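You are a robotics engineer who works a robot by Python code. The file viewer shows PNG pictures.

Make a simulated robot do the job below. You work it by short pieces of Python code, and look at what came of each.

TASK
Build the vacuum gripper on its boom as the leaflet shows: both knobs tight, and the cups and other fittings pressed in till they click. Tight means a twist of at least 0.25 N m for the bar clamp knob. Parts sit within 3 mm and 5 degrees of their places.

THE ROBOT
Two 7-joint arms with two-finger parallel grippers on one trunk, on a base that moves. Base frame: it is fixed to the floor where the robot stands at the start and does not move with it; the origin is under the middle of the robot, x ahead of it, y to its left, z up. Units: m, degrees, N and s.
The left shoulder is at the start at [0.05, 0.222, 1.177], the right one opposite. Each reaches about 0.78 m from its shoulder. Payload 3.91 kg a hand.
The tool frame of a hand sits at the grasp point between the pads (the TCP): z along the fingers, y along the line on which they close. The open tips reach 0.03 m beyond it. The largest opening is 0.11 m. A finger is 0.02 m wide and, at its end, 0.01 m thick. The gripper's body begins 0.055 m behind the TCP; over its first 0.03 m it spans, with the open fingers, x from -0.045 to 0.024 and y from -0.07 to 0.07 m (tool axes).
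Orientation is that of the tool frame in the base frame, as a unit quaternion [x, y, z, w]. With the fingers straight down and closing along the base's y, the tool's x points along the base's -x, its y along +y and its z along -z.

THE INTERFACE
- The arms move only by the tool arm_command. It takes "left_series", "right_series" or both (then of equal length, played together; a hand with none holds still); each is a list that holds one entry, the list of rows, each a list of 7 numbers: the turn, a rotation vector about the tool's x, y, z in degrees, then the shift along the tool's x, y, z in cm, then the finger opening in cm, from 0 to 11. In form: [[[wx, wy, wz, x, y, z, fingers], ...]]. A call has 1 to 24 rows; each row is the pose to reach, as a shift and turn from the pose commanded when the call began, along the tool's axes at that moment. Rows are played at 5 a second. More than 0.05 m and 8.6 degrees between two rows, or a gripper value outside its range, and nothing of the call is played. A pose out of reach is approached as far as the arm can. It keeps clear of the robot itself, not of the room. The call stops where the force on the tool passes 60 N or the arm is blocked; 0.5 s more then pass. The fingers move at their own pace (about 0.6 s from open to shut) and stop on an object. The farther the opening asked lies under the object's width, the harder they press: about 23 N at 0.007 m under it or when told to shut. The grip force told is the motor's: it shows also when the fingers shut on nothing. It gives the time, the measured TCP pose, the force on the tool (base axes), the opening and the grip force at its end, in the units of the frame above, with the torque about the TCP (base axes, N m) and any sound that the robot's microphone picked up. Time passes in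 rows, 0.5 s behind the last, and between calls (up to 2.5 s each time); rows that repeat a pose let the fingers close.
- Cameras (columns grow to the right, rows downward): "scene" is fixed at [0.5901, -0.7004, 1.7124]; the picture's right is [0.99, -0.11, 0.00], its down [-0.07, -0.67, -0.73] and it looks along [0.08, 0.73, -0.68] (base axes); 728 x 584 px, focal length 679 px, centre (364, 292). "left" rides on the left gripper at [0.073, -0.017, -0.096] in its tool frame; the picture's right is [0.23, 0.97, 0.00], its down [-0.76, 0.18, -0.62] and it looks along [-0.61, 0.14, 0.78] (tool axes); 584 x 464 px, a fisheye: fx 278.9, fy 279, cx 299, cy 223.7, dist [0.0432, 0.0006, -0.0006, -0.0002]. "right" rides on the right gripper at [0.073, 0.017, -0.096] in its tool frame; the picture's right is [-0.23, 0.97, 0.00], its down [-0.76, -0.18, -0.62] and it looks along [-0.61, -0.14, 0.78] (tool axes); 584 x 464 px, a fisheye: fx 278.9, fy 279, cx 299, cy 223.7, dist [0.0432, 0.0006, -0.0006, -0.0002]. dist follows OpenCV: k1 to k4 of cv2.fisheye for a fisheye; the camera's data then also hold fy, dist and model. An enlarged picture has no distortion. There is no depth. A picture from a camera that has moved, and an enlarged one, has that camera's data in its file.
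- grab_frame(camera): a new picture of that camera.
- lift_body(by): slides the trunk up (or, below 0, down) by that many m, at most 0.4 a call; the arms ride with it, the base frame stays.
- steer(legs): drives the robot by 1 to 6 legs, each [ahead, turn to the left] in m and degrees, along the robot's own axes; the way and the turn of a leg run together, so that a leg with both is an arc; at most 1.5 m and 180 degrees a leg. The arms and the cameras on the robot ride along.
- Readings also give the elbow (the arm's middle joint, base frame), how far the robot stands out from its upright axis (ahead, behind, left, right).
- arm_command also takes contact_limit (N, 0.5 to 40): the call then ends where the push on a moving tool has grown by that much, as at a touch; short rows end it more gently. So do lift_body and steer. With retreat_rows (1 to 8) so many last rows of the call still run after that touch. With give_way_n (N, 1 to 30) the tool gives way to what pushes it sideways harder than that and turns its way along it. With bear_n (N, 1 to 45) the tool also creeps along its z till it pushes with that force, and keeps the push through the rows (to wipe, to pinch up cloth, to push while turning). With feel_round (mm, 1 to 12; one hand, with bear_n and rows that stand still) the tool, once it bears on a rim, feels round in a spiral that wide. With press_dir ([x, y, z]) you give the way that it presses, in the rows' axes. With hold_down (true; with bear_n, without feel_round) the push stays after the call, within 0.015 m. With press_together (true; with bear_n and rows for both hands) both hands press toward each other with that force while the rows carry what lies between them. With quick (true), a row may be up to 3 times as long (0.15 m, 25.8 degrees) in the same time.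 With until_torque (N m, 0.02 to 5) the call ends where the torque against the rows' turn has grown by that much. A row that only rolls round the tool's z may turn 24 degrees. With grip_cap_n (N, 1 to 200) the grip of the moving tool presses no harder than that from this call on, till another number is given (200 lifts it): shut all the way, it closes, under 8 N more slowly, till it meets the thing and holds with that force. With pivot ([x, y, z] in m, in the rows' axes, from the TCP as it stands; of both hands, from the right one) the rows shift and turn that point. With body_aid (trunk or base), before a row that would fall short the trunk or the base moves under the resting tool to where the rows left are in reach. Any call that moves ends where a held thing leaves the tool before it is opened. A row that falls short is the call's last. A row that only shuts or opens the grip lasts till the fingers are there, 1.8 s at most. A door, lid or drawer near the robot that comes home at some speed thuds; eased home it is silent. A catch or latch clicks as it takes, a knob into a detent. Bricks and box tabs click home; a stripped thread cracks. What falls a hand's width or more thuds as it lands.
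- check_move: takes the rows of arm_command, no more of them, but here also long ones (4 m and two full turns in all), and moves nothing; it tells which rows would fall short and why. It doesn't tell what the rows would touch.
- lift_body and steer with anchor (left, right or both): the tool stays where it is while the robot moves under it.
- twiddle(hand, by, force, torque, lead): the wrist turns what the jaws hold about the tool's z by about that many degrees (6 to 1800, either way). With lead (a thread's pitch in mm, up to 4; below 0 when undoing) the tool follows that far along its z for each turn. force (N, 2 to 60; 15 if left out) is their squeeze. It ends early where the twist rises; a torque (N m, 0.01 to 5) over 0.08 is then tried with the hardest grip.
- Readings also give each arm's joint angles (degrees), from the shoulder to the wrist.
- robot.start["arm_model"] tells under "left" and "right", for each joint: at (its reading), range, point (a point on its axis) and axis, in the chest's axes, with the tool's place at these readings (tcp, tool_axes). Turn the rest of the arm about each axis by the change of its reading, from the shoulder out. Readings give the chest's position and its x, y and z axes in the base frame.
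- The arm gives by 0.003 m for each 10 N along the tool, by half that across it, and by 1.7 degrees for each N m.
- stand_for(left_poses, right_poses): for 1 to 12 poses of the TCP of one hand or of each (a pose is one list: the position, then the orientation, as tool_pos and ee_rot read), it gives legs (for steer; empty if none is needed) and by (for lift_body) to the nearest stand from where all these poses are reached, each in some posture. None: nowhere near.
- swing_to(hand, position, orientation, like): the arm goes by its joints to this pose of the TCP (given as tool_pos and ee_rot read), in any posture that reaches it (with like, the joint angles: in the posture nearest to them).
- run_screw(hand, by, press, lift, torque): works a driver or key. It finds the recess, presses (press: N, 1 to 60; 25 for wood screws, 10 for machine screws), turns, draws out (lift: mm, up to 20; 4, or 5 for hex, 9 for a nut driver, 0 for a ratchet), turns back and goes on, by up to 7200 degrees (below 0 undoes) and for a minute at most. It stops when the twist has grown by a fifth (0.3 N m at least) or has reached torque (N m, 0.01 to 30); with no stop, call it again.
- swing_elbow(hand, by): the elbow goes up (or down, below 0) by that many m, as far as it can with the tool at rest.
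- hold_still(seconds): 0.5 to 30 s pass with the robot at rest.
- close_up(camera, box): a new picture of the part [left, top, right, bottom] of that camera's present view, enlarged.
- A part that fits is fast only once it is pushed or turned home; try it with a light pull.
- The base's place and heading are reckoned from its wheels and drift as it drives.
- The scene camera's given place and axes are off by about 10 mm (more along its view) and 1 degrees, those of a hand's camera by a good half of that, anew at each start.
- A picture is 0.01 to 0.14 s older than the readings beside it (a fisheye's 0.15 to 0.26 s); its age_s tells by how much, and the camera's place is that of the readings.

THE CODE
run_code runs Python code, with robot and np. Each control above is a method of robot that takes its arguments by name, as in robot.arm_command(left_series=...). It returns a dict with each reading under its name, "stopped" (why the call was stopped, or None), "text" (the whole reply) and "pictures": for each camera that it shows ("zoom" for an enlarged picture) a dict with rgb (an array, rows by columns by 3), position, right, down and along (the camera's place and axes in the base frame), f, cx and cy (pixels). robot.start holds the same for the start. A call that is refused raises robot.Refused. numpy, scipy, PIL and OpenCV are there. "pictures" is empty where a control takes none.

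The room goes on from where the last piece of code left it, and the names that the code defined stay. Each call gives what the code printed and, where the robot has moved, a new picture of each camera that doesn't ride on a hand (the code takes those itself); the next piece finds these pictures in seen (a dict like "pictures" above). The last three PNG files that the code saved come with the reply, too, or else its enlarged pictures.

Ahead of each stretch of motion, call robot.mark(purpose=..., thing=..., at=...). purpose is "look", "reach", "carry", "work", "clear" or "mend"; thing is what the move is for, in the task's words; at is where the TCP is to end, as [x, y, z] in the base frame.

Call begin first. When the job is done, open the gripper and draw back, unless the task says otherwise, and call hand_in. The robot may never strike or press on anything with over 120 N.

Request:
begin()

```text
The code runs in /workdir/runs/start0.
t: 0.0
left_tool_pos: [0.3826, 0.2648, 1.24]
left_ee_rot: [0.0, 1.0, 0.0, 0.0]
left_wrist_force: [0.7, -0.6, -0.6]
left_ft_torque: [0.01, -0.01, 0.01]
left_finger_gap: 0.1101
left_grasp_force: 0.1
left_joint angles: [-26.0, 133.3, 52.2, 96.2, 130.5, -100.4, 38.9]
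left_elbow: [0.1556, 0.4297, 1.3637]
right_tool_pos: [0.3582, -0.385, 1.1483]
right_ee_rot: [0.0, 1.0, 0.0, 0.0]
right_wrist_force: [-0.4, -0.1, 0.2]
right_ft_torque: [0.01, -0.03, 0.0]
right_finger_gap: 0.1098
right_grasp_force: 0.1
right_joint angles: [-8.9, 116.2, 22.1, 106.0, 118.3, -93.6, 24.1]
right_elbow: [0.0878, -0.4872, 1.3082]
trunk travel left (down, up): [-0.419, 0.064]
robot x, y, heading: [-0.0041, 0.0029, -0.1]
stands out: [0.432, 0.293, 0.502, 0.557]
chest position: [0.0001, 0.0002, 1.1757]
chest axes: [[1.0, 0.0, 0.0], [0.0, 1.0, 0.0], [0.0, 0.0, 1.0]]
at 0 s; pictures: scene
```

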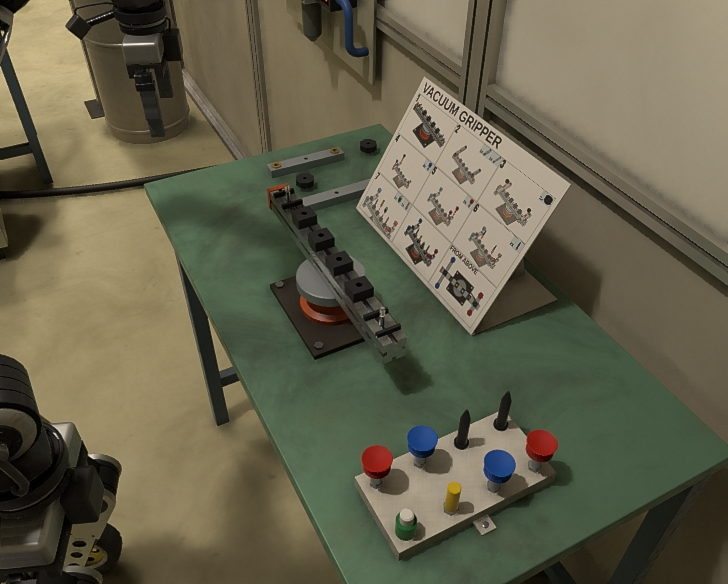

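```python
from PIL import Image
import json
def save(p,name):
    Image.fromarray(p['rgb']).save(name)
print(robot.start.keys())
print(robot.start['pictures'].keys())
print({k:v for k,v in robot.start['pictures']['scene'].items() if k!='rgb'})
r=robot.close_up(camera='scene',box=[340,70,590,340]); z1=r['pictures']['zoom']; save(z1,'a.png'); print(z1['rgb'].shape, {k:v for k,v in z1.items() if k!='rgb'})
r=robot.close_up(camera='scene',box=[240,120,440,380]); z2=r['pictures']['zoom']; save(z2,'b.png')
r=robot.close_up(camera='scene',box=[340,380,580,570]); z3=r['pictures']['zoom']; save(z3,'c.png')
print(r['text'])
print(robot.start['arm_model'])
```

```text
dict_keys(['stopped', 'text', 't', 'left_tool_pos', 'left_ee_rot', 'left_wrist_force', 'left_ft_torque', 'left_finger_gap', 'left_grasp_force', 'left_joint angles', 'left_elbow', 'right_tool_pos', 'right_ee_rot', 'right_wrist_force', 'right_ft_torque', 'right_finger_gap', 'right_grasp_force', 'right_joint angles', 'right_elbow', 'trunk travel left (down, up)', 'robot x, y, heading', 'stands out', 'chest position', 'chest axes', 'pictures', 'arm_model'])
dict_keys(['scene', 'right', 'left'])
{'position': array([ 0.5901, -0.7004,  1.7124]), 'right': array([ 0.9943, -0.1068,  0.    ]), 'down': array([-0.0724, -0.6744, -0.7348]), 'along': array([ 0.0785,  0.7306, -0.6782]), 'f': 679.1, 'cx': 364.0, 'cy': 292.0, 'age_s': 0.101}
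(584, 728, 3) {'position': array([ 0.5901, -0.7004,  1.7124]), 'right': array([ 0.9943, -0.1068,  0.    ]), 'down': array([-0.0724, -0.6744, -0.7348]), 'along': array([ 0.0785,  0.7306, -0.6782]), 'f': 1468.9, 'cx': 145.5, 'cy': 480.2, 'age_s': 0.101}
3.03 times; it has an f, cx and cy of its own
{'left': {'at': [-26.0, 133.28, 52.21, 96.17, 130.53, -100.39, 38.89], 'range': [[-66.0, 170.0], [-23.0, 147.0], [-147.0, 147.0], [2.0, 144.0], [-164.0, 164.0], [-115.0, 115.0], [-172.0, 172.0]], 'point': [[0.05, 0.1578, 0.0], [0.05, 0.2222, 0.0], [0.0768, 0.2872, 0.055], [0.1555, 0.428, 0.1884], [0.2338, 0.3845, 0.2178], [0.3838, 0.2637, 0.2532], [0.3838, 0.2637, 0.1982]], 'axis': [[0.0, -1.0, 0.0], [0.8988, 0.0, -0.4383], [-0.3005, -0.728, -0.6162], [0.5148, 0.4201, -0.7473], [-0.7659, 0.617, -0.1808], [-0.6273, -0.7788, -0.0004], [-0.0006, -0.0001, 1.0]], 'slides': [False, False, False, False, False, False, False], 'tcp': [0.3839, 0.2637, 0.0632], 'tool_axes': [[-1.0, -0.0008, -0.0006], [-0.0008, 1.0, 0.0001], [0.0006, 0.0001, -1.0]]}, 'right': {'at': [-8.89, 116.25, 22.1, 105.97, 118.3, -93.61, 24.05], 'range': [[-66.0, 170.0], [-23.0, 147.0], [-147.0, 147.0], [2.0, 144.0], [-164.0, 164.0], [-115.0, 115.0], [-172.0, 172.0]], 'point': [[0.05, -0.1578, 0.0], [0.05, -0.2222, 0.0], [0.0561, -0.3023, 0.039], [0.0897, -0.4858, 0.1338], [0.1803, -0.4647, 0.149], [0.3588, -0.385, 0.1613], [0.3588, -0.385, 0.1063]], 'axis': [[0.0, -1.0, 0.0], [-0.988, 0.0, 0.1546], [0.0684, -0.8969, 0.4369], [-0.2432, 0.4097, 0.8792], [0.9114, 0.4067, 0.0625], [0.4076, -0.9132, -0.001], [-0.0008, 0.0007, -1.0]], 'slides': [False, False, False, False, False, False, False], 'tcp': [0.3587, -0.3849, -0.0287], 'tool_axes': [[-1.0, -0.0001, 0.0008], [-0.0001, 1.0, 0.0007], [-0.0008, 0.0007, -1.0]]}}
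at 0 s; pictures: a.png, b.png, c.png
```

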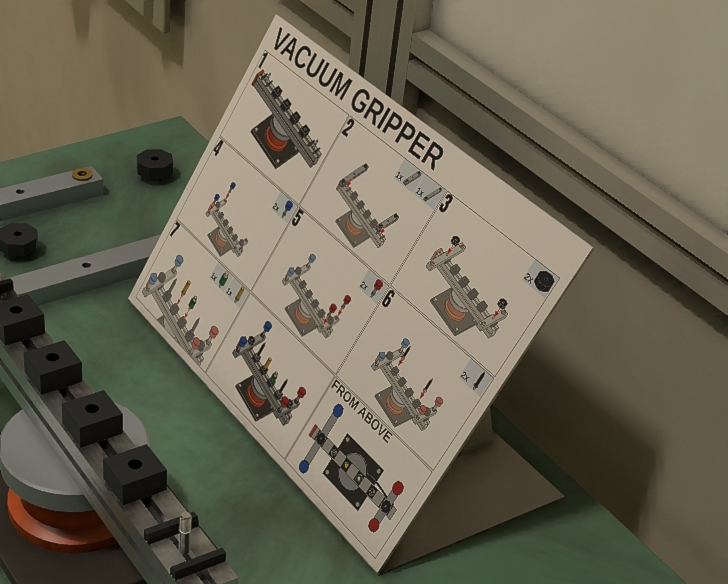

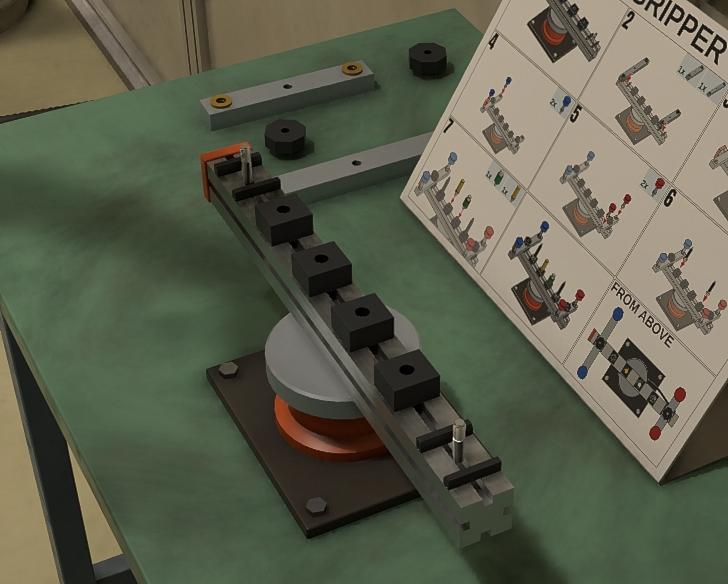

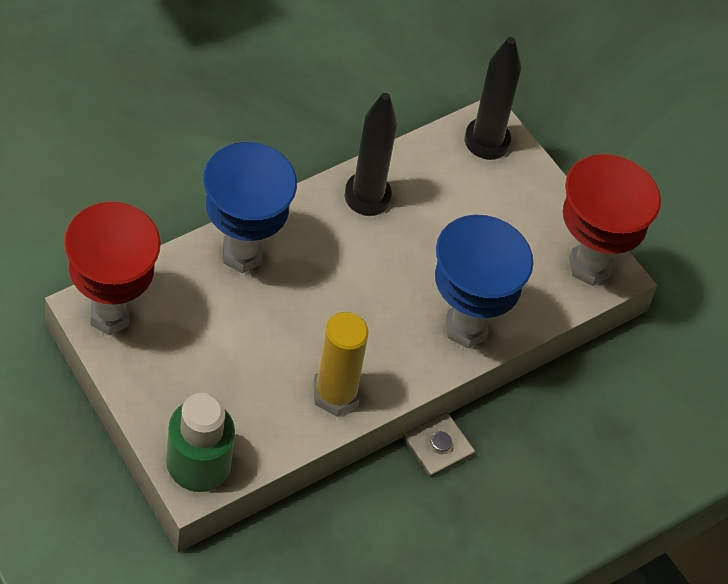

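```python
pl=robot.grab_frame(camera='left')['pictures']['left']; pr=robot.grab_frame(camera='right')['pictures']['right']
save(pl,'a.png'); save(pr,'b.png')
for p in (pl,pr): print({k:v for k,v in p.items() if k!='rgb'})
import cv2
# rectified leaflet from several zooms
def ray(p,u,v):
    if 'dist' in p and p.get('dist') is not None:
        K=np.array([[p['f'],0,p['cx']],[0,p.get('fy',p['f']),p['cy']],[0,0,1.]])
        q=cv2.fisheye.undistortPoints(np.array([[[u,v]]],float),K,np.array(p['dist'],float))[0,0]
    else: q=[(u-p['cx'])/p['f'],(v-p['cy'])/p['f']]
    d=q[0]*np.array(p['right'])+q[1]*np.array(p['down'])+np.array(p['along'])
    return d/np.linalg.norm(d)
def onz(p,u,v,z):
    d=ray(p,u,v); o=np.array(p['position']); return o+d*(z-o[2])/d[2]
def proj(p,X):
    X=np.atleast_2d(np.array(X,float))-np.array(p['position'])
    c=np.stack([X@np.array(p[k]) for k in('right','down','along')],1)
    if 'dist' in p and p.get('dist') is not None:
        K=np.array([[p['f'],0,p['cx']],[0,p.get('fy',p['f']),p['cy']],[0,0,1.]])
        return cv2.fisheye.projectPoints(c[None],np.zeros(3),np.zeros(3),K,np.array(p['dist'],float))[0][0]
    return np.stack([p['cx']+p['f']*c[:,0]/c[:,2],p['cy']+p['f']*c[:,1]/c[:,2]],1)
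S0=robot.start['pictures']['scene']
def z2s(z,u,v,S=S0): return np.array([(u-z['cx'])/z['f']*S['f']+S['cx'],(v-z['cy'])/z['f']*S['f']+S['cy']])
corn=np.float32([z2s(z1,*c) for c in [(276,15),(592,249),(379,573),(128,299)]])
print(corn)
W,H=1600,1300
Hm=cv2.getPerspectiveTransform(corn,np.float32([(0,0),(W,0),(W,H),(0,H)]))
acc=np.zeros((H,W,3));wt=np.zeros((H,W,1))
for x0 in (350,460):
  for y0 in (70,160,245):
    z=robot.close_up(camera='scene',box=[x0,y0,x0+120,y0+96])['pictures']['zoom']
    s=S0['f']/z['f']; A=np.array([[s,0,S0['cx']-s*z['cx']],[0,s,S0['cy']-s*z['cy']],[0,0,1]])
    acc+=cv2.warpPerspective(z['rgb'].astype(np.float32),Hm@A,(W,H),flags=cv2.INTER_CUBIC)
    wt[...,0]+=cv2.warpPerspective(np.ones(z['rgb'].shape[:2],np.float32),Hm@A,(W,H),flags=cv2.INTER_CUBIC)
leaf=np.clip(acc/np.maximum(wt,1e-3)*1.3,0,255).astype(np.uint8)
Image.fromarray(leaf).save('c.png')
```

```text
{'position': array([0.3117, 0.2472, 1.3357]), 'right': array([-0.2295,  0.9733,  0.0016]), 'down': array([0.7613, 0.1785, 0.6234]), 'along': array([ 0.6064,  0.1443, -0.7819]), 'f': 278.9, 'cx': 299.0, 'cy': 223.7, 'fy': 279.0, 'dist': array([ 0.0432,  0.0006, -0.0006, -0.0002]), 'model': 'fisheye', 'age_s': 0.214}
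{'position': array([ 0.2856, -0.3677,  1.2422]), 'right': array([0.2264, 0.9741, 0.0017]), 'down': array([ 0.762 , -0.1782,  0.6225]), 'along': array([ 0.6067, -0.1395, -0.7826]), 'f': 278.9, 'cx': 299.0, 'cy': 223.7, 'fy': 279.0, 'dist': array([ 0.0432,  0.0006, -0.0006, -0.0002]), 'model': 'fisheye', 'age_s': 0.2}
[[424.33258  76.92932]
 [570.4253  185.11191]
 [471.95142 334.90317]
 [355.90942 208.22784]]
at 0 s; pictures: a.png, b.png, c.png
```

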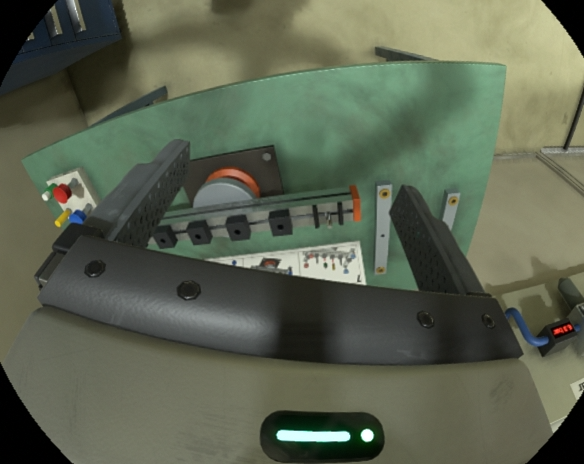

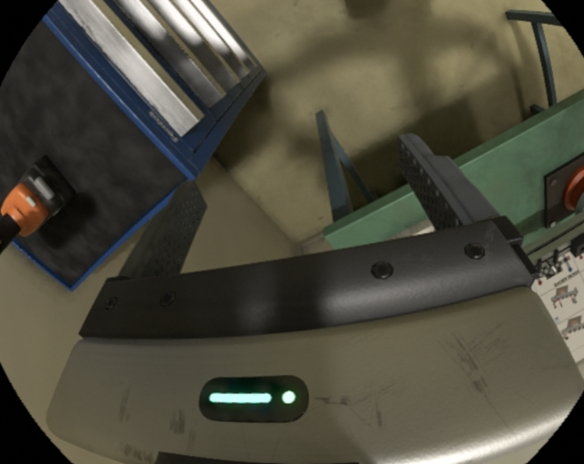

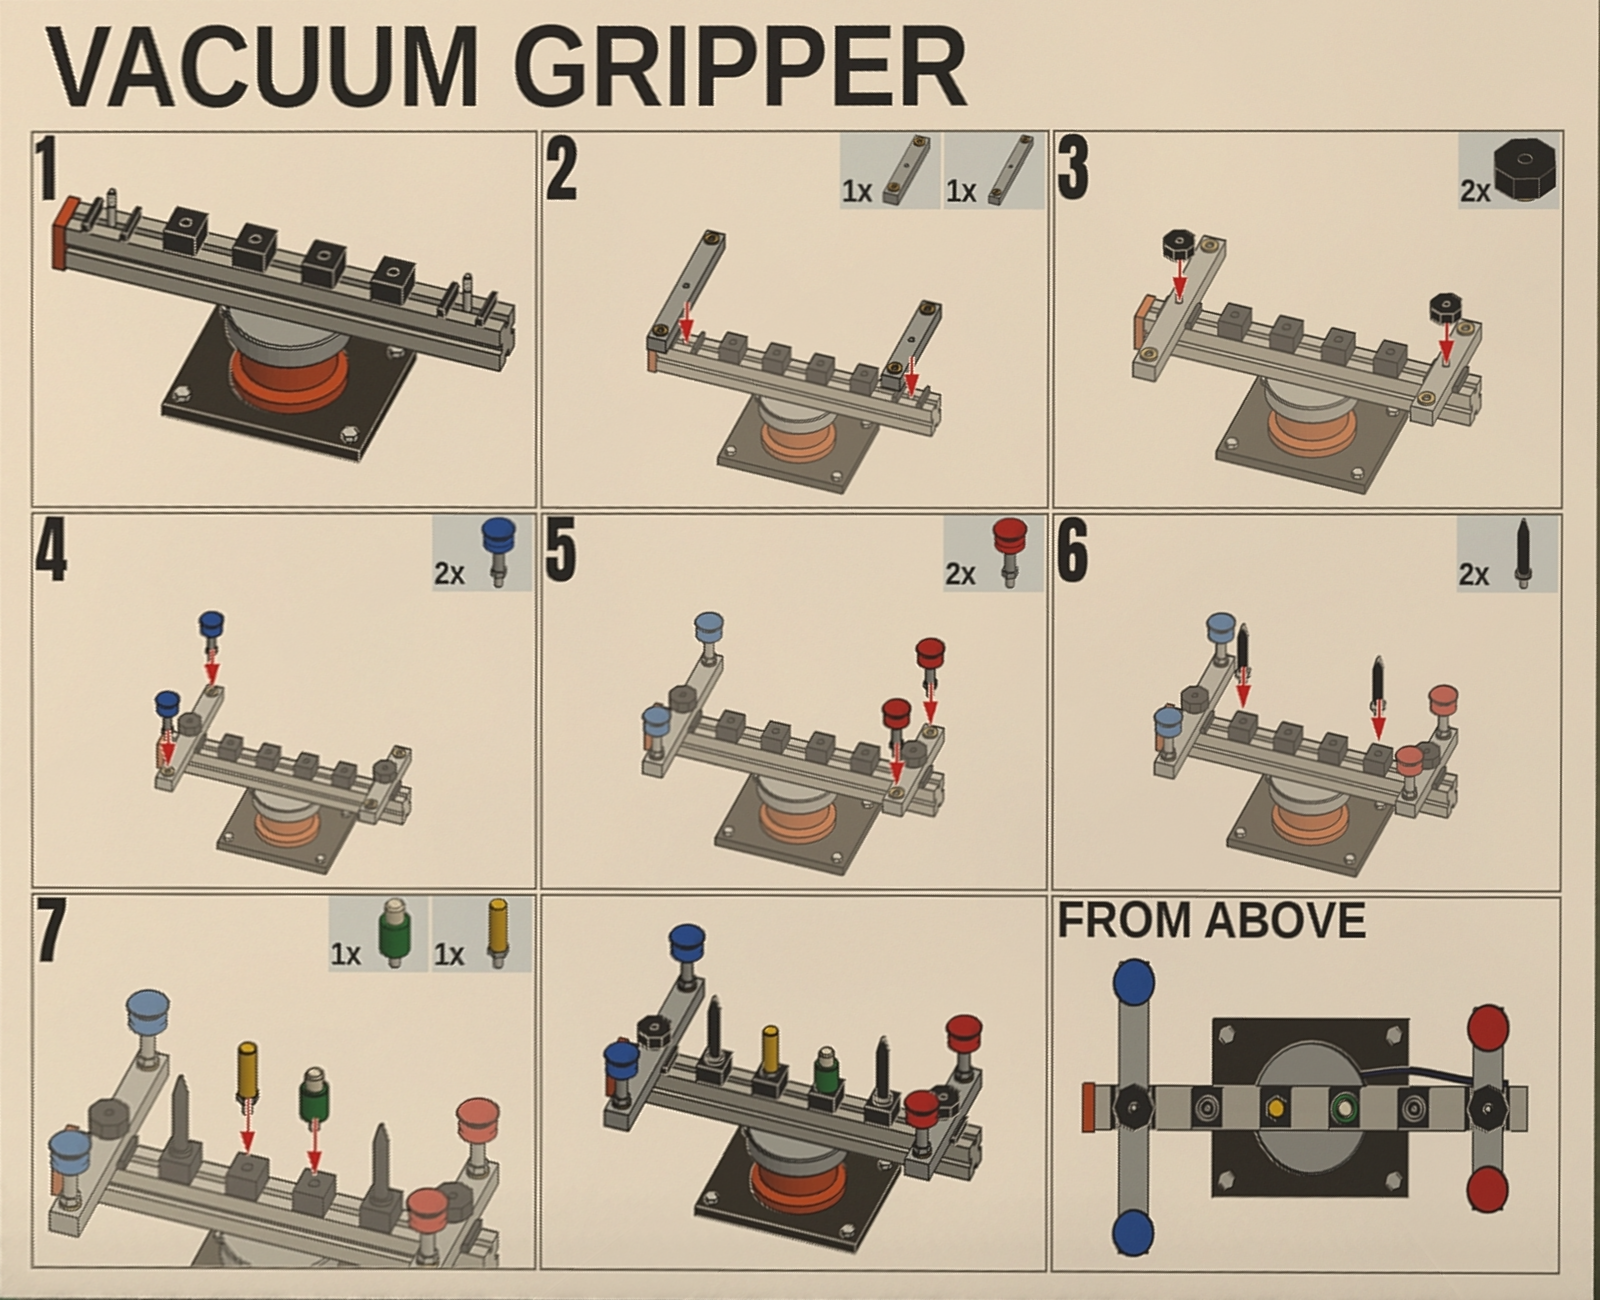

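```python
def zoom(cam,box,name=None,gain=1.0):
    z=robot.close_up(camera=cam,box=[float(b) for b in box])['pictures']['zoom']
    if name:
        im=(255*np.clip(z['rgb']/255.,0,1)**(1/gain)).astype(np.uint8)
        Image.fromarray(im).save(name)
    return z
L1=zoom('left',[290,165,410,285],'a.png',1.3)
L2=zoom('left',[140,135,310,265],'b.png',1.3)
L3=zoom('left',[400,165,500,265],'c.png',1.3)
for z in (L1,L2,L3): print({k:v for k,v in z.items() if k!='rgb'},z['rgb'].shape)
```

```text
{'position': array([0.3117, 0.2472, 1.3357]), 'right': array([-0.2295,  0.9733,  0.0016]), 'down': array([0.7613, 0.1785, 0.6234]), 'along': array([ 0.6064,  0.1443, -0.7819]), 'f': 1276.5, 'cx': 42.3, 'cy': 285.5, 'age_s': 0.214} (584, 584, 3)
{'position': array([0.3117, 0.2472, 1.3357]), 'right': array([-0.2295,  0.9733,  0.0016]), 'down': array([0.7613, 0.1785, 0.6234]), 'along': array([ 0.6064,  0.1443, -0.7819]), 'f': 843.3, 'cx': 549.5, 'cy': 375.6, 'age_s': 0.214} (584, 584, 3)
{'position': array([0.3117, 0.2472, 1.3357]), 'right': array([-0.2295,  0.9733,  0.0016]), 'down': array([0.7613, 0.1785, 0.6234]), 'along': array([ 0.6064,  0.1443, -0.7819]), 'f': 1194.8, 'cx': -450.2, 'cy': 337.2, 'age_s': 0.214} (584, 584, 3)
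at 0 s; pictures: a.png, b.png, c.png
```

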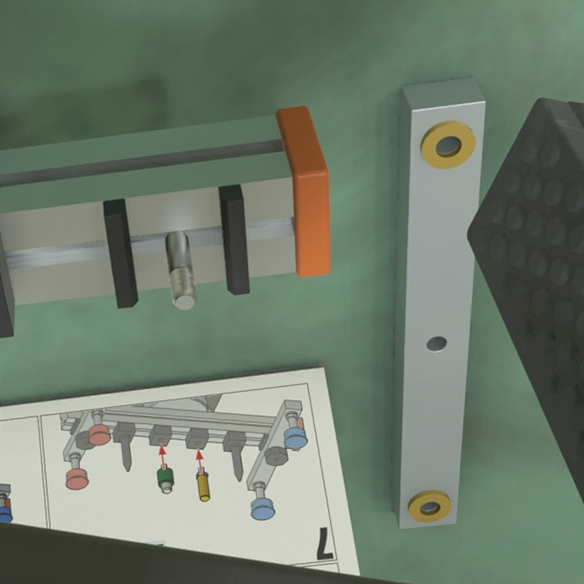

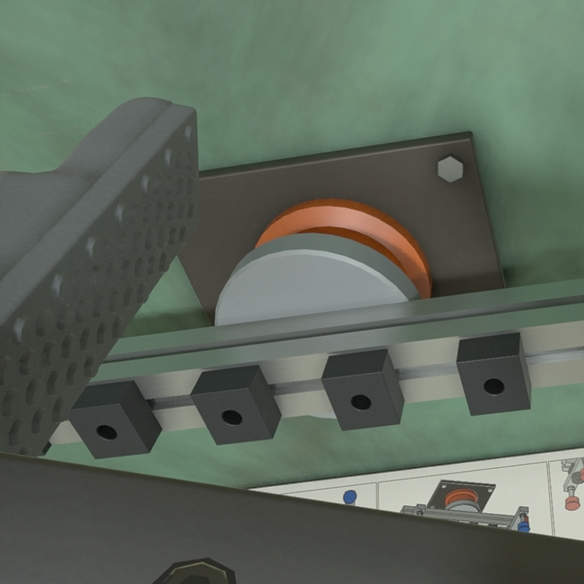

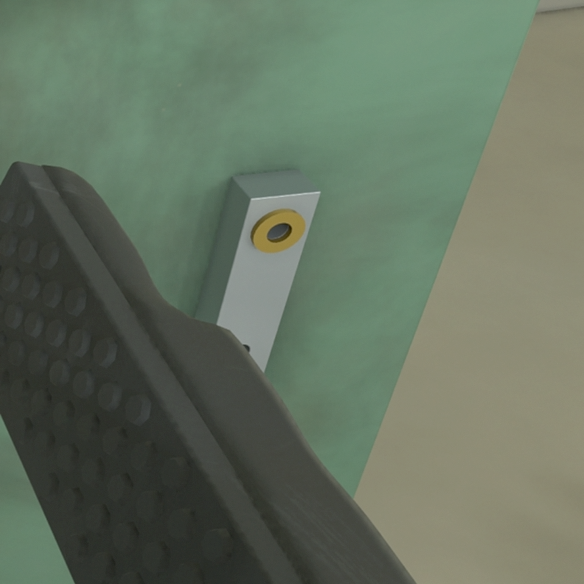

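```python
SA=zoom('scene',[258,130,388,234],'a.png',1.4)
SB=zoom('scene',[265,205,395,309],'b.png',1.4)
SC=zoom('scene',[300,268,430,372],'c.png',1.4)
```

```text
at 0 s; pictures: a.png, b.png, c.png
```

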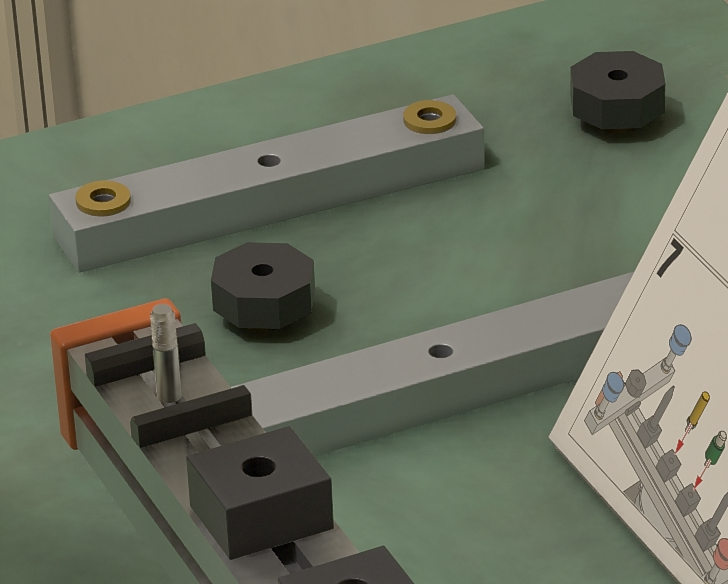

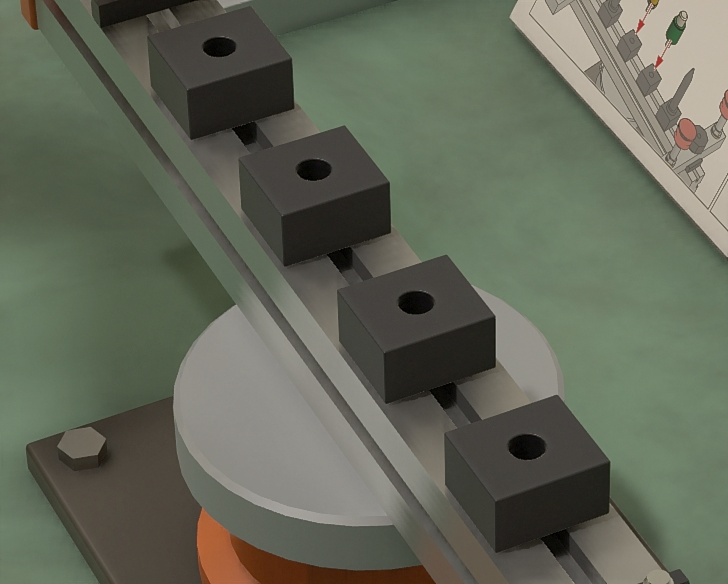

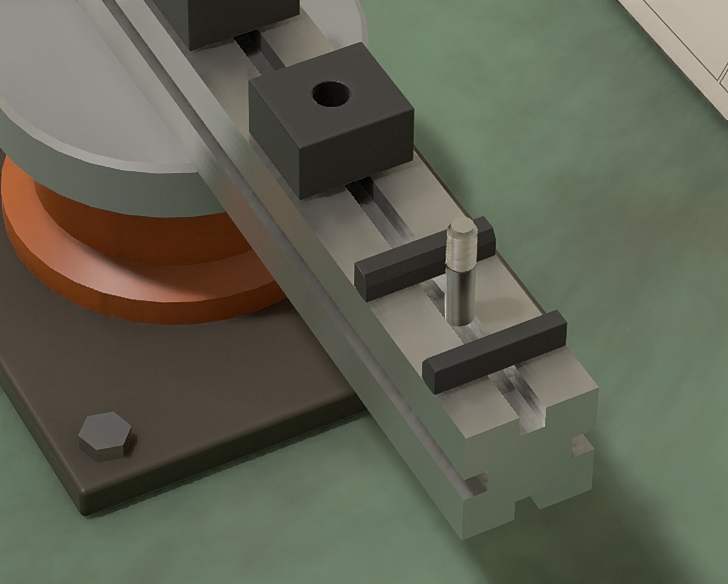

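```python
np.set_printoptions(precision=4,suppress=True,linewidth=160)
def tri(obs):
    A=np.zeros((3,3));b=np.zeros(3);L=[]
    for p,u,v in obs:
        d=ray(p,u,v);o=np.array(p['position']);M=np.eye(3)-np.outer(d,d);A+=M;b+=M@o;L.append((M,o))
    X=np.linalg.solve(A,b)
    return X,[round(1000*np.linalg.norm(M@(X-o)),1) for M,o in L]
O={
'studA':[(SA,162,310),(L1,184,302)],
'longC':[(SA,441,351),(L1,436.5,344)],
'shortN':[(SA,103,195),(L3,279,232.5)],
'b1':[(SB,219,46),(L2,493.5,386.5)],
'b2':[(SB,313.5,169),(L2,360.5,401.5)],
'b3':[(SB,416,302),(L2,232,417)],
'b4':[(SB,527,447),(L2,106.5,432)],
'leafBL':[(SA,549,437),(L1,324,368)],
'shortc1':[(SA,50,195),(L3,321,192)],
'shortc2':[(SA,74,232),(L3,250,199)],
}
for k,o in O.items(): print(k,*tri(o))
L4=zoom('left',[20,150,110,240],'a.png',1.3)
R1=zoom('right',[490,140,584,260],'b.png',1.3)
SD=zoom('scene',[352,420,482,524],None);
ST=zoom('scene',[345,385,565,561],'c.png',1.4)
```

```text
studA [0.5607 0.3547 1.0117] [np.float64(1.4), np.float64(1.4)]
longC [0.6624 0.5257 0.8731] [np.float64(0.1), np.float64(0.1)]
shortN [0.5333 0.6471 0.8749] [np.float64(1.3), np.float64(1.3)]
b1 [0.5883 0.2835 0.9985] [np.float64(1.3), np.float64(1.3)]
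b2 [0.6142 0.2175 0.9985] [np.float64(1.2), np.float64(1.2)]
b3 [0.6404 0.1517 0.9984] [np.float64(0.9), np.float64(0.9)]
b4 [0.6665 0.0857 0.9985] [np.float64(0.6), np.float64(0.6)]
leafBL [0.7005 0.4854 0.8588] [np.float64(0.3), np.float64(0.3)]
shortc1 [0.5114 0.6561 0.8708] [np.float64(1.3), np.float64(1.3)]
shortc2 [0.5212 0.6253 0.8722] [np.float64(1.1), np.float64(1.1)]
at 0 s; pictures: a.png, b.png, c.png
```

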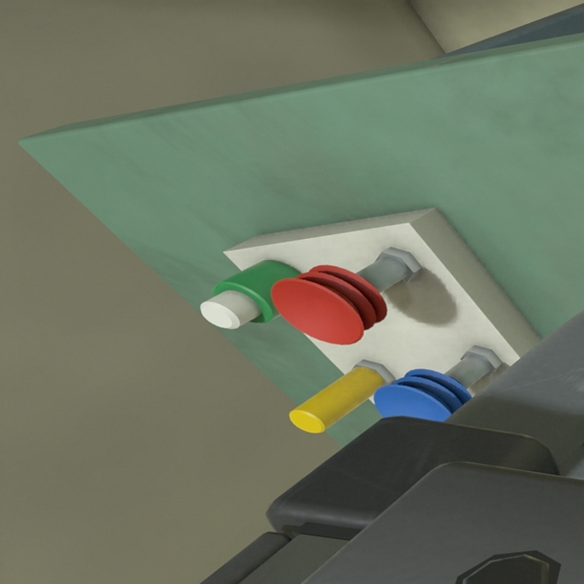

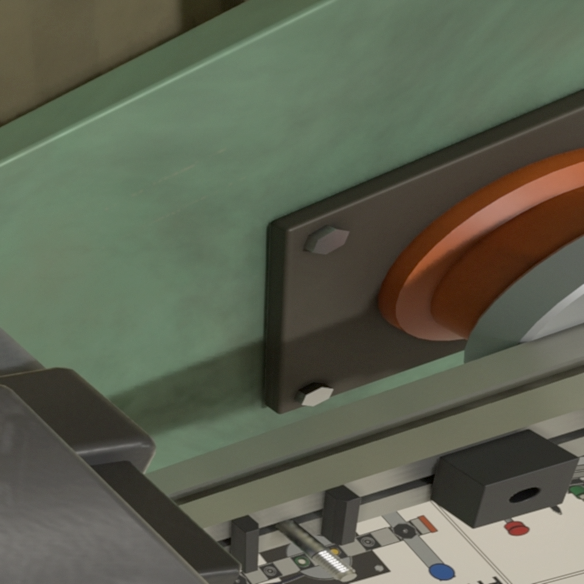

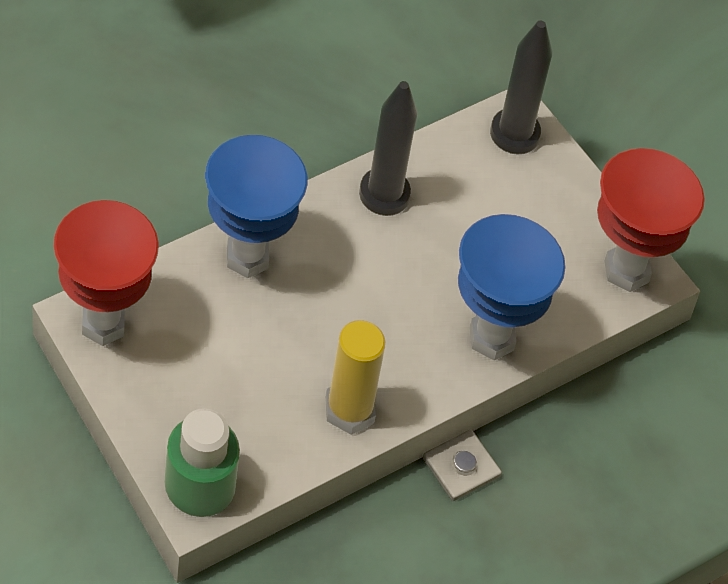

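```python
O.update({
'redN':[(ST,106.5,243),(L4,317,310)],
'greenT':[(ST,205,430),(L4,220,314)],
'yelT':[(ST,362,340),(L4,307,421)],
'trayc1':[(ST,33,307),(L4,410,223)],
'trayc2':[(ST,177,557),(L4,223,251)],
'b4r':[(SB,527,447),(L2,106.5,432),(R1,524,494.5)],
'bolt1':[(SB,82,442),(L2,450,169)],
'bolt2':[(SC,105,429),(R1,329,239)],
'studB':[(SC,462,224),(R1,348,576)],
})
for k,o in O.items(): print(k,*tri(o))
print('studB',onz(SC,462,224,1.0117))
for n,(u,v) in dict(shortC=(269,160),shortF=(430,114)).items(): print(n,onz(SA,u,v,0.873 if n=='shortC' else 0.875))
for n,(u,v) in dict(longN=(448,146),longF=(430,508)).items(): print(n,onz(L1,u,v,0.876))
for c in [(412,109),(486,101),(456,524),(399,528)]: print('longcorner',onz(L1,*c,0.873))
for c in [(50,195),(74,232),(484,127),(456,95)]: print('shortcorner',onz(SA,*c,0.872))
for z in (0.875,0.88,0.885): print('knobs',z,onz(SA,262,270,z),onz(SA,618,75,z))
for n,c in dict(red1=(106.5,243),blue1=(256,177),blue2=(511,258),red2=(651,189)).items(): print(n,onz(ST,*c,0.94))
for c in [(145,184),(381,124),(728,446),(346,584)]: print('table',onz(S0,*c,0.853))
```

```text
studA [0.5607 0.3547 1.0117] [np.float64(1.4), np.float64(1.4)]
longC [0.6624 0.5257 0.8731] [np.float64(0.1), np.float64(0.1)]
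shortN [0.5333 0.6471 0.8749] [np.float64(1.3), np.float64(1.3)]
b1 [0.5883 0.2835 0.9985] [np.float64(1.3), np.float64(1.3)]
b2 [0.6142 0.2175 0.9985] [np.float64(1.2), np.float64(1.2)]
b3 [0.6404 0.1517 0.9984] [np.float64(0.9), np.float64(0.9)]
b4 [0.6665 0.0857 0.9985] [np.float64(0.6), np.float64(0.6)]
leafBL [0.7005 0.4854 0.8588] [np.float64(0.3), np.float64(0.3)]
shortc1 [0.5114 0.6561 0.8708] [np.float64(1.3), np.float64(1.3)]
shortc2 [0.5212 0.6253 0.8722] [np.float64(1.1), np.float64(1.1)]
redN [ 0.6619 -0.1915  0.937 ] [np.float64(0.6), np.float64(0.6)]
greenT [ 0.692  -0.2664  0.9193] [np.float64(0.4), np.float64(0.4)]
yelT [ 0.7579 -0.2405  0.9296] [np.float64(0.7), np.float64(0.7)]
trayc1 [ 0.634  -0.1791  0.8765] [np.float64(0.7), np.float64(0.7)]
trayc2 [ 0.6791 -0.2946  0.8769] [np.float64(1.2), np.float64(1.2)]
b4r [0.6637 0.0882 0.9959] [np.float64(3.5), np.float64(4.1), np.float64(6.6)]
bolt1 [0.5338 0.2406 0.8739] [np.float64(1.3), np.float64(1.3)]
bolt2 [0.5979 0.0994 0.8548] [np.float64(0.2), np.float64(0.2)]
studB [0.6965 0.0299 0.9996] [np.float64(0.3), np.float64(0.3)]
studB [0.6948 0.017  1.0117]
shortC [0.6025 0.6717 0.873 ]
shortF [0.6712 0.6974 0.875 ]
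longN [0.5554 0.4821 0.876 ]
longF [0.7691 0.5691 0.876 ]
longcorner [0.5435 0.4613 0.873 ]
longcorner [0.5329 0.4897 0.873 ]
longcorner [0.7809 0.5903 0.873 ]
longcorner [0.7911 0.5614 0.873 ]
shortcorner [0.5123 0.6561 0.872 ]
shortcorner [0.5218 0.6273 0.872 ]
shortcorner [0.6932 0.6897 0.872 ]
shortcorner [0.6836 0.7166 0.872 ]
knobs 0.875 [0.5961 0.5869 0.875 ] [0.7532 0.7204 0.875 ]
knobs 0.88 [0.596  0.5792 0.88  ] [0.7522 0.712  0.88  ]
knobs 0.885 [0.596  0.5715 0.885 ] [0.7512 0.7035 0.885 ]
red1 [ 0.6622 -0.1931  0.94  ]
blue1 [ 0.7271 -0.1683  0.94  ]
blue2 [ 0.8215 -0.2172  0.94  ]
red2 [ 0.8867 -0.1914  0.94  ]
table [0.237  0.6351 0.853 ]
table [0.8001 0.8486 0.853 ]
table [ 1.1954 -0.171   0.853 ]
table [ 0.6083 -0.3171  0.853 ]
at 0 s; pictures: none, as the robot has not moved
```

```python
from scipy.spatial.transform import Rotation as Rot, Slerp
def Rdown(yaw,pitch=0,roll=0):
    # fingers down, camera side toward the robot for yaw=heading; pitch>0 leans the fingers away from robot
    return Rot.from_euler('z',yaw,degrees=True)*Rot.from_euler('y',-pitch,degrees=True)*Rot.from_euler('x',roll,degrees=True)*Rot.from_quat([0,1,0,0])
def pose(p,R): return [float(x) for x in list(p)+list(R.as_quat())]
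TH=21.57
U=np.array([np.cos(np.radians(TH)),np.sin(np.radians(TH)),0]);V=np.array([-U[1],U[0],0]);Z=np.array([0,0,1.])
def uv(p): return np.array([np.dot(p,U),np.dot(p,V),p[2]])
Lp=[pose(p,Rdown(TH)) for p in [(0.6624,0.5257,0.885),(0.6025,0.6717,0.885),(0.596,0.579,0.89),(0.752,0.712,0.89),(0.5607,0.3547,1.0),(0.6948,0.017,1.0),(0.6948,0.017,1.06)]]
Rp=[pose(p,Rdown(TH)) for p in [(0.6622,-0.1931,0.93),(0.8867,-0.1914,0.93),(0.5607+.107,0.3547+.042,1.05),(0.5607-.107,0.3547-.042,1.05),(0.6948+.07,0.017+.03,1.05)]]
for a in (dict(left_poses=Lp),dict(left_poses=Lp[3:4]),dict(left_poses=Lp[:3]+Lp[4:]),dict(right_poses=Rp),dict(left_poses=Lp,right_poses=Rp)):
    try:
        r=robot.stand_for(**a); print(r['text'])
    except Exception as e: print('ERR',e)
print('wheel',onz(S0,108,545,0.06),'leg',uv(onz(S0,222,424,0)),onz(S0,222,424,0))
zoom('scene',[0,350,290,584],'a.png',1.8)
zoom('left',[90,0,470,150],'b.png',1.5)
zoom('right',[250,0,584,260],'c.png',1.5);
```

```text
legs: [[0.0, 26.6], [0.3354, 0.0], [0.0, -56.6]]
by: -0.2
legs: [[0.0, 36.9], [0.375, 0.0], [0.0, -51.9]]
by: -0.2
legs: [[0.0, 18.4], [0.2372, 0.0], [0.0, -33.4]]
by: 0.0
legs: [[0.0, 18.4], [0.2372, 0.0], [0.0, 41.6]]
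by: 0.0
legs: None
by: None
wheel [0.0289 0.2015 0.06  ] leg [0.4898 0.4479 0.    ] [0.2908 0.5966 0.    ]
at 0 s; pictures: scene, a.png, b.png, c.png
```

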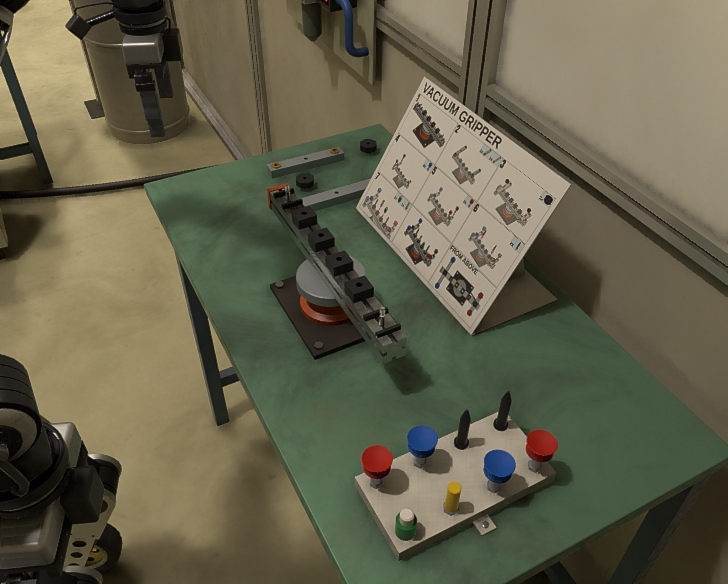

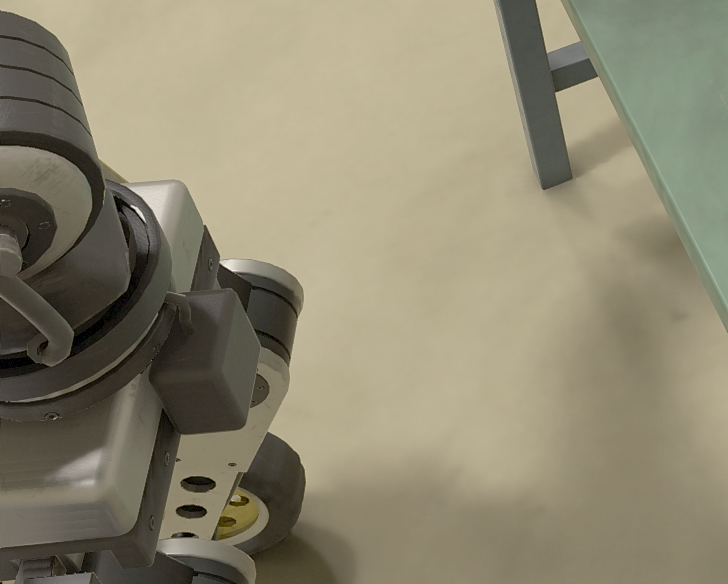

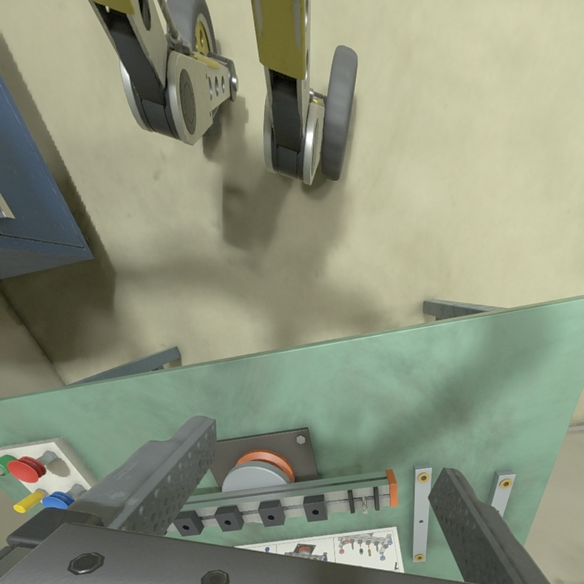

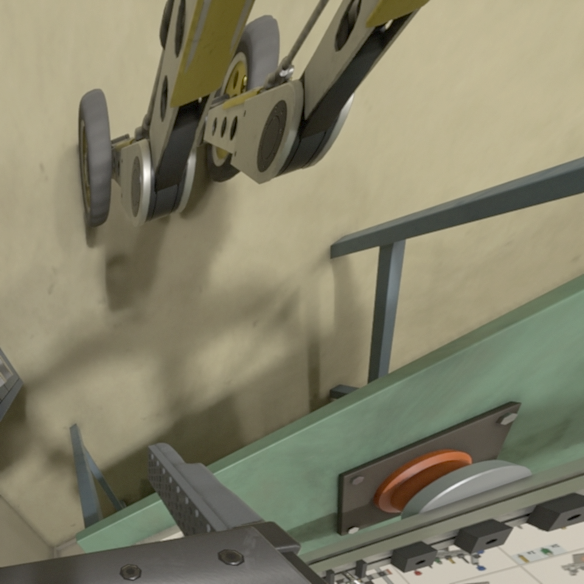

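```python
FL1=zoom('left',[90,125,220,255],None,1.5);FL2=zoom('left',[370,170,500,300],None,1.5)
FR1=zoom('right',[105,160,235,290],None,1.5);FR2=zoom('right',[380,115,510,245],None,1.5)
def gam(im,g): return (255*np.clip(im/255.,0,1)**(1/g)).astype(np.uint8)
last=robot.start
def tp(h,r=None):
    r=r or last
    return np.array(r[h+'_tool_pos'],float),Rot.from_quat(r[h+'_ee_rot'])
def draw(z,pts,g=1.5,col=(255,0,0),im=None,rad=3):
    im=gam(z['rgb'],g).copy() if im is None else im
    for q in proj(z,pts):
        if np.all(np.abs(q)<5000): cv2.circle(im,(int(round(q[0]*16)),int(round(q[1]*16))),rad*16,col,1,cv2.LINE_AA,4)
    return im
def fing(h,gap=0.11):
    p,R=tp(h); return p+R.apply([[x,y,z] for x in(-.01,0,.01) for y in(-gap/2,gap/2) for z in(0.03,0)])
Image.fromarray(np.hstack([draw(z,fing('left')) for z in(FL1,FL2)])).save('a.png')
Image.fromarray(np.hstack([draw(z,fing('right'),1.8) for z in(FR1,FR2)])).save('b.png')
def row(h,p,R,g,base=None):
    p0,R0=base or tp(h)
    return [float(x) for x in list((R0.inv()*R).as_rotvec(degrees=True))+list(100*R0.inv().apply(np.array(p)-p0))+[g]]
for d,a,z in [(0.54,50,0.89),(0.555,50,0.89),(0.57,50,0.89),(0.585,50,0.89),(0.24,10,1.02),(0.22,10,1.02),(0.52,-30,1.07),(0.55,-30,1.07)]:
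    p=np.array([0.05+d*np.cos(np.radians(a)),0.222+d*np.sin(np.radians(a)),z])
    print(d,a,z,robot.check_move(left_series=[[row('left',p,Rdown(35),6)]])['text'])
```

```text
0.54 50 0.89 every row is in reach
0.555 50 0.89 left hand would fall short: row 1 (row 1: joint 1 at its end (1 is at the shoulder); short by 0.018 m and 1.0 degrees; another posture of the arm reaches the last pose; with body_aid the robot looks for a place from which the rows are in reach)
0.57 50 0.89 left hand would fall short: row 1 (row 1: joint 1 at its end (1 is at the shoulder); short by 0.033 m and 2.0 degrees; another posture of the arm reaches the last pose; with body_aid the robot looks for a place from which the rows are in reach)
0.585 50 0.89 left hand would fall short: row 1 (row 1: joint 1 at its end (1 is at the shoulder); short by 0.049 m and 3.0 degrees; the last pose is in reach with the trunk moved by -0.05 m; with body_aid the robot looks for a place from which the rows are in reach)
0.24 10 1.02 every row is in reach
0.22 10 1.02 every row is in reach
0.52 -30 1.07 left hand would fall short: row 1 (row 1: joint 2 at its end (1 is at the shoulder); short by 0.207 m and 20.0 degrees; another posture of the arm reaches the last pose; with body_aid the robot looks for a place from which the rows are in reach)
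0.55 -30 1.07 left hand would fall short: row 1 (row 1: joint 1, 2 at its end (1 is at the shoulder); short by 0.232 m and 21.0 degrees; another posture of the arm reaches the last pose; with body_aid the robot looks for a place from which the rows are in reach)
at 0 s; pictures: scene, a.png, b.png
```

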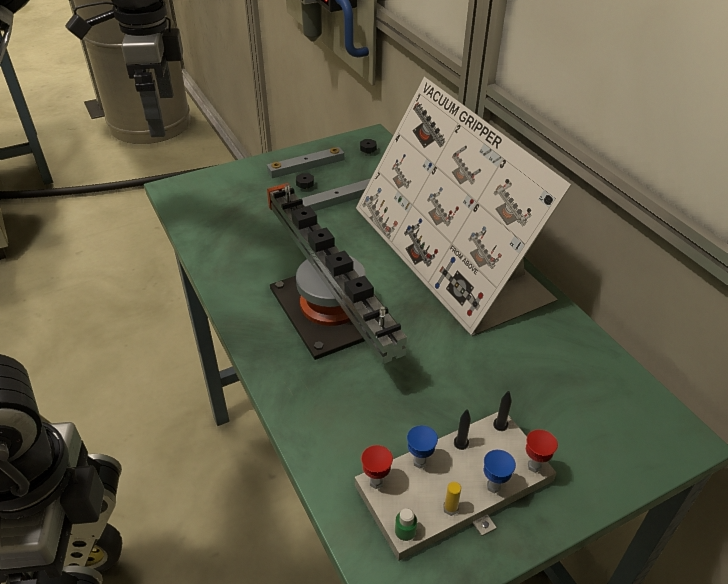

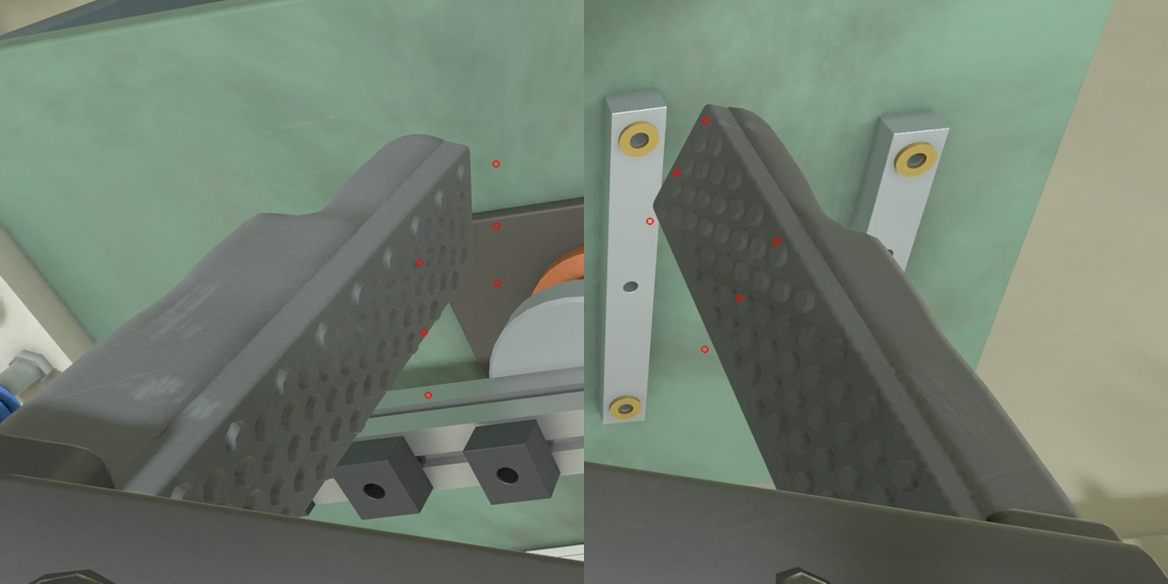

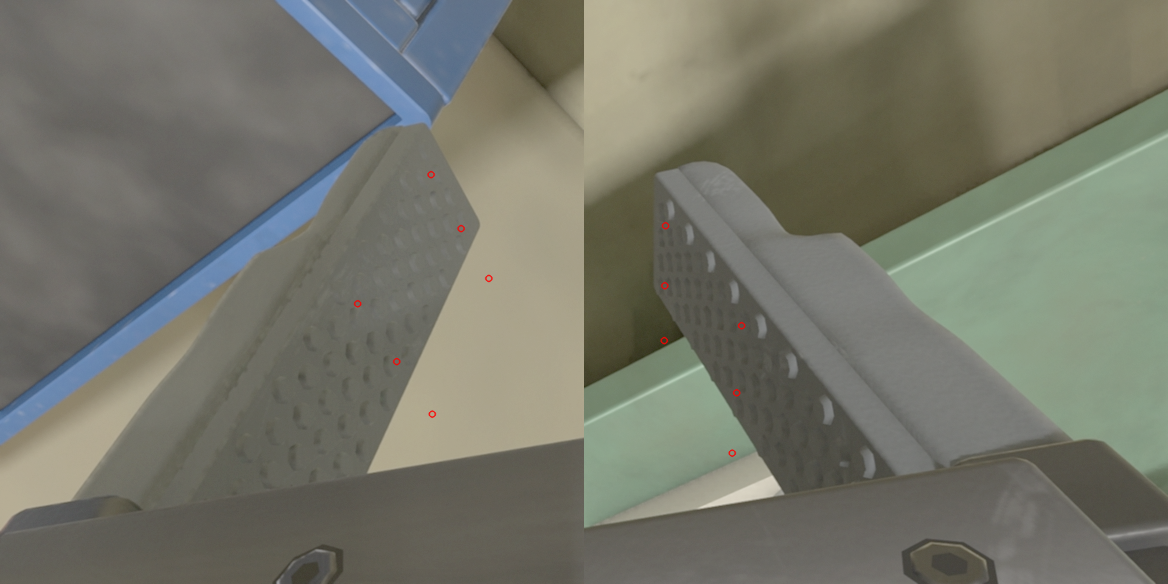

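```python
from scipy.optimize import least_squares
AM=robot.start['arm_model']
def rodr(a,t):
    a=np.array(a)/np.linalg.norm(a);K=np.array([[0,-a[2],a[1]],[a[2],0,-a[0]],[-a[1],a[0],0]]);return np.eye(3)+np.sin(t)*K+(1-np.cos(t))*K@K
def fk(h,q):
    m=AM[h];R=np.eye(3);t=np.zeros(3);pts=[]
    for i in range(7):
        p=np.array(m['point'][i]);pts.append(R@p+t)
        Ri=rodr(m['axis'][i],np.radians(q[i]-m['at'][i]))
        t=t+R@(p-Ri@p);R=R@Ri
    return R@np.array(m['tcp'])+t,R@np.array(m['tool_axes']).T,np.array(pts)
def ik(h,p,R,q0,elz=None,w=1e-5):
    rg=np.array(AM[h]['range']);Rm=R.as_matrix();q0=np.clip(np.array(q0,float),rg[:,0]+.1,rg[:,1]-.1)
    def f(q):
        P,M,pts=fk(h,q)
        e=[*(P-p),*(0.2*Rot.from_matrix(M@Rm.T).as_rotvec()),*(w*(q-q0))]
        if elz is not None:e.append(0.03*(pts[3][2]-elz))
        return e
    s=least_squares(f,q0,bounds=(rg[:,0],rg[:,1]),x_scale=50)
    return s.x,np.linalg.norm(s.fun[:6]),fk(h,s.x)[2]
def B(u,v,z=0): return u*U+v*V+z*Z
def tochest(p,R,st):
    Rb=Rot.from_euler('z',st[2],degrees=True);return Rb.inv().apply(np.array(p)-np.array([st[0],st[1],st[3]])),Rb.inv()*R
TL=dict(long=(0.8095,0.245,0.89),A=(0.652,0.1235,1.01),Ahi=(0.652,0.1235,1.08),short=(0.8075,0.403,0.89),Bs=(0.652,-0.24,1.01),Bhi=(0.652,-0.24,1.08),k1=(0.767,0.319,0.89),k2=(0.961,0.385,0.895))
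for u0,v0,hd,zc in [(0.26,0.08,-35,1.1757),(0.25,0.12,-35,1.1757)]:
    st=(*B(u0,v0)[:2],TH+hd,zc);print(u0,v0,hd,st)
    for k,t in TL.items():
        p,R=tochest(B(*t),Rdown(TH),st)
        q,e,pts=ik('left',p,R,[90,60,-90,80,90,-90,0],elz=0.0)
        print(k,np.round(q),round(e,4),np.round(pts[3],3),'d',round(np.linalg.norm(pts[5]-pts[1]),3))
```

```text
0.26 0.08 -35 (np.float64(0.21238095428486564), np.float64(0.16998332346747969), -13.43, 1.1757)
long [  90.   86. -108.  104.   85.  -72.   53.] 0.0 [ 0.089  0.518 -0.006] d 0.393
A [ 89.  75. -83. 137.  94. -94.  97.] 0.0 [0.145 0.505 0.001] d 0.25
Ahi [  87.   72.  -64.  134.  106. -107.  100.] 0.0 [0.161 0.499 0.003] d 0.266
short [  84.  104. -104.   95.   90.  -71.   26.] 0.0 [-0.002  0.516  0.   ] d 0.426
Bs [ 90.   0. -84.  61.  87. -95.  96.] 0.0 [0.348 0.204 0.001] d 0.524
Bhi [  89.   -4.  -66.   58.   76. -110.   94.] 0.0 [0.346 0.186 0.002] d 0.532
k1 [  83.  102. -103.  112.   84.  -71.   46.] 0.0 [0.008 0.517 0.   ] d 0.362
k2 [  92.   69. -120.   42.  113.  -72.    4.] 0.0 [ 0.173  0.494 -0.007] d 0.561
0.25 0.12 -35 (np.float64(0.18837575630831355), np.float64(0.20350571106303347), -13.43, 1.1757)
long [  93.   79. -112.  101.   87.  -72.   58.] 0.0 [ 0.127  0.51  -0.003] d 0.404
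A [ 89.  66. -84. 131.  94. -94. 100.] 0.0 [0.189 0.486 0.001] d 0.279
Ahi [  88.   62.  -66.  128.  103. -108.  102.] 0.0 [0.204 0.478 0.002] d 0.293
short [  82.   99. -101.   96.   89.  -71.   32.] 0.0 [ 0.024  0.519 -0.   ] d 0.421
Bs [ 90. -11. -82.  40.  83. -95.  86.] 0.0 [0.338 0.145 0.001] d 0.565
Bhi [  89.  -17.  -52.   34.   57. -109.   80.] 0.0 [0.33  0.119 0.009] d 0.572
k1 [ 78.  95. -98. 111.  84. -71.  52.] 0.0 [ 0.043  0.52  -0.001] d 0.364
k2 [  91.   65. -121.   42.  113.  -71.    8.] 0.0 [ 0.193  0.484 -0.006] d 0.561
at 0 s; pictures: none, as the robot has not moved
```

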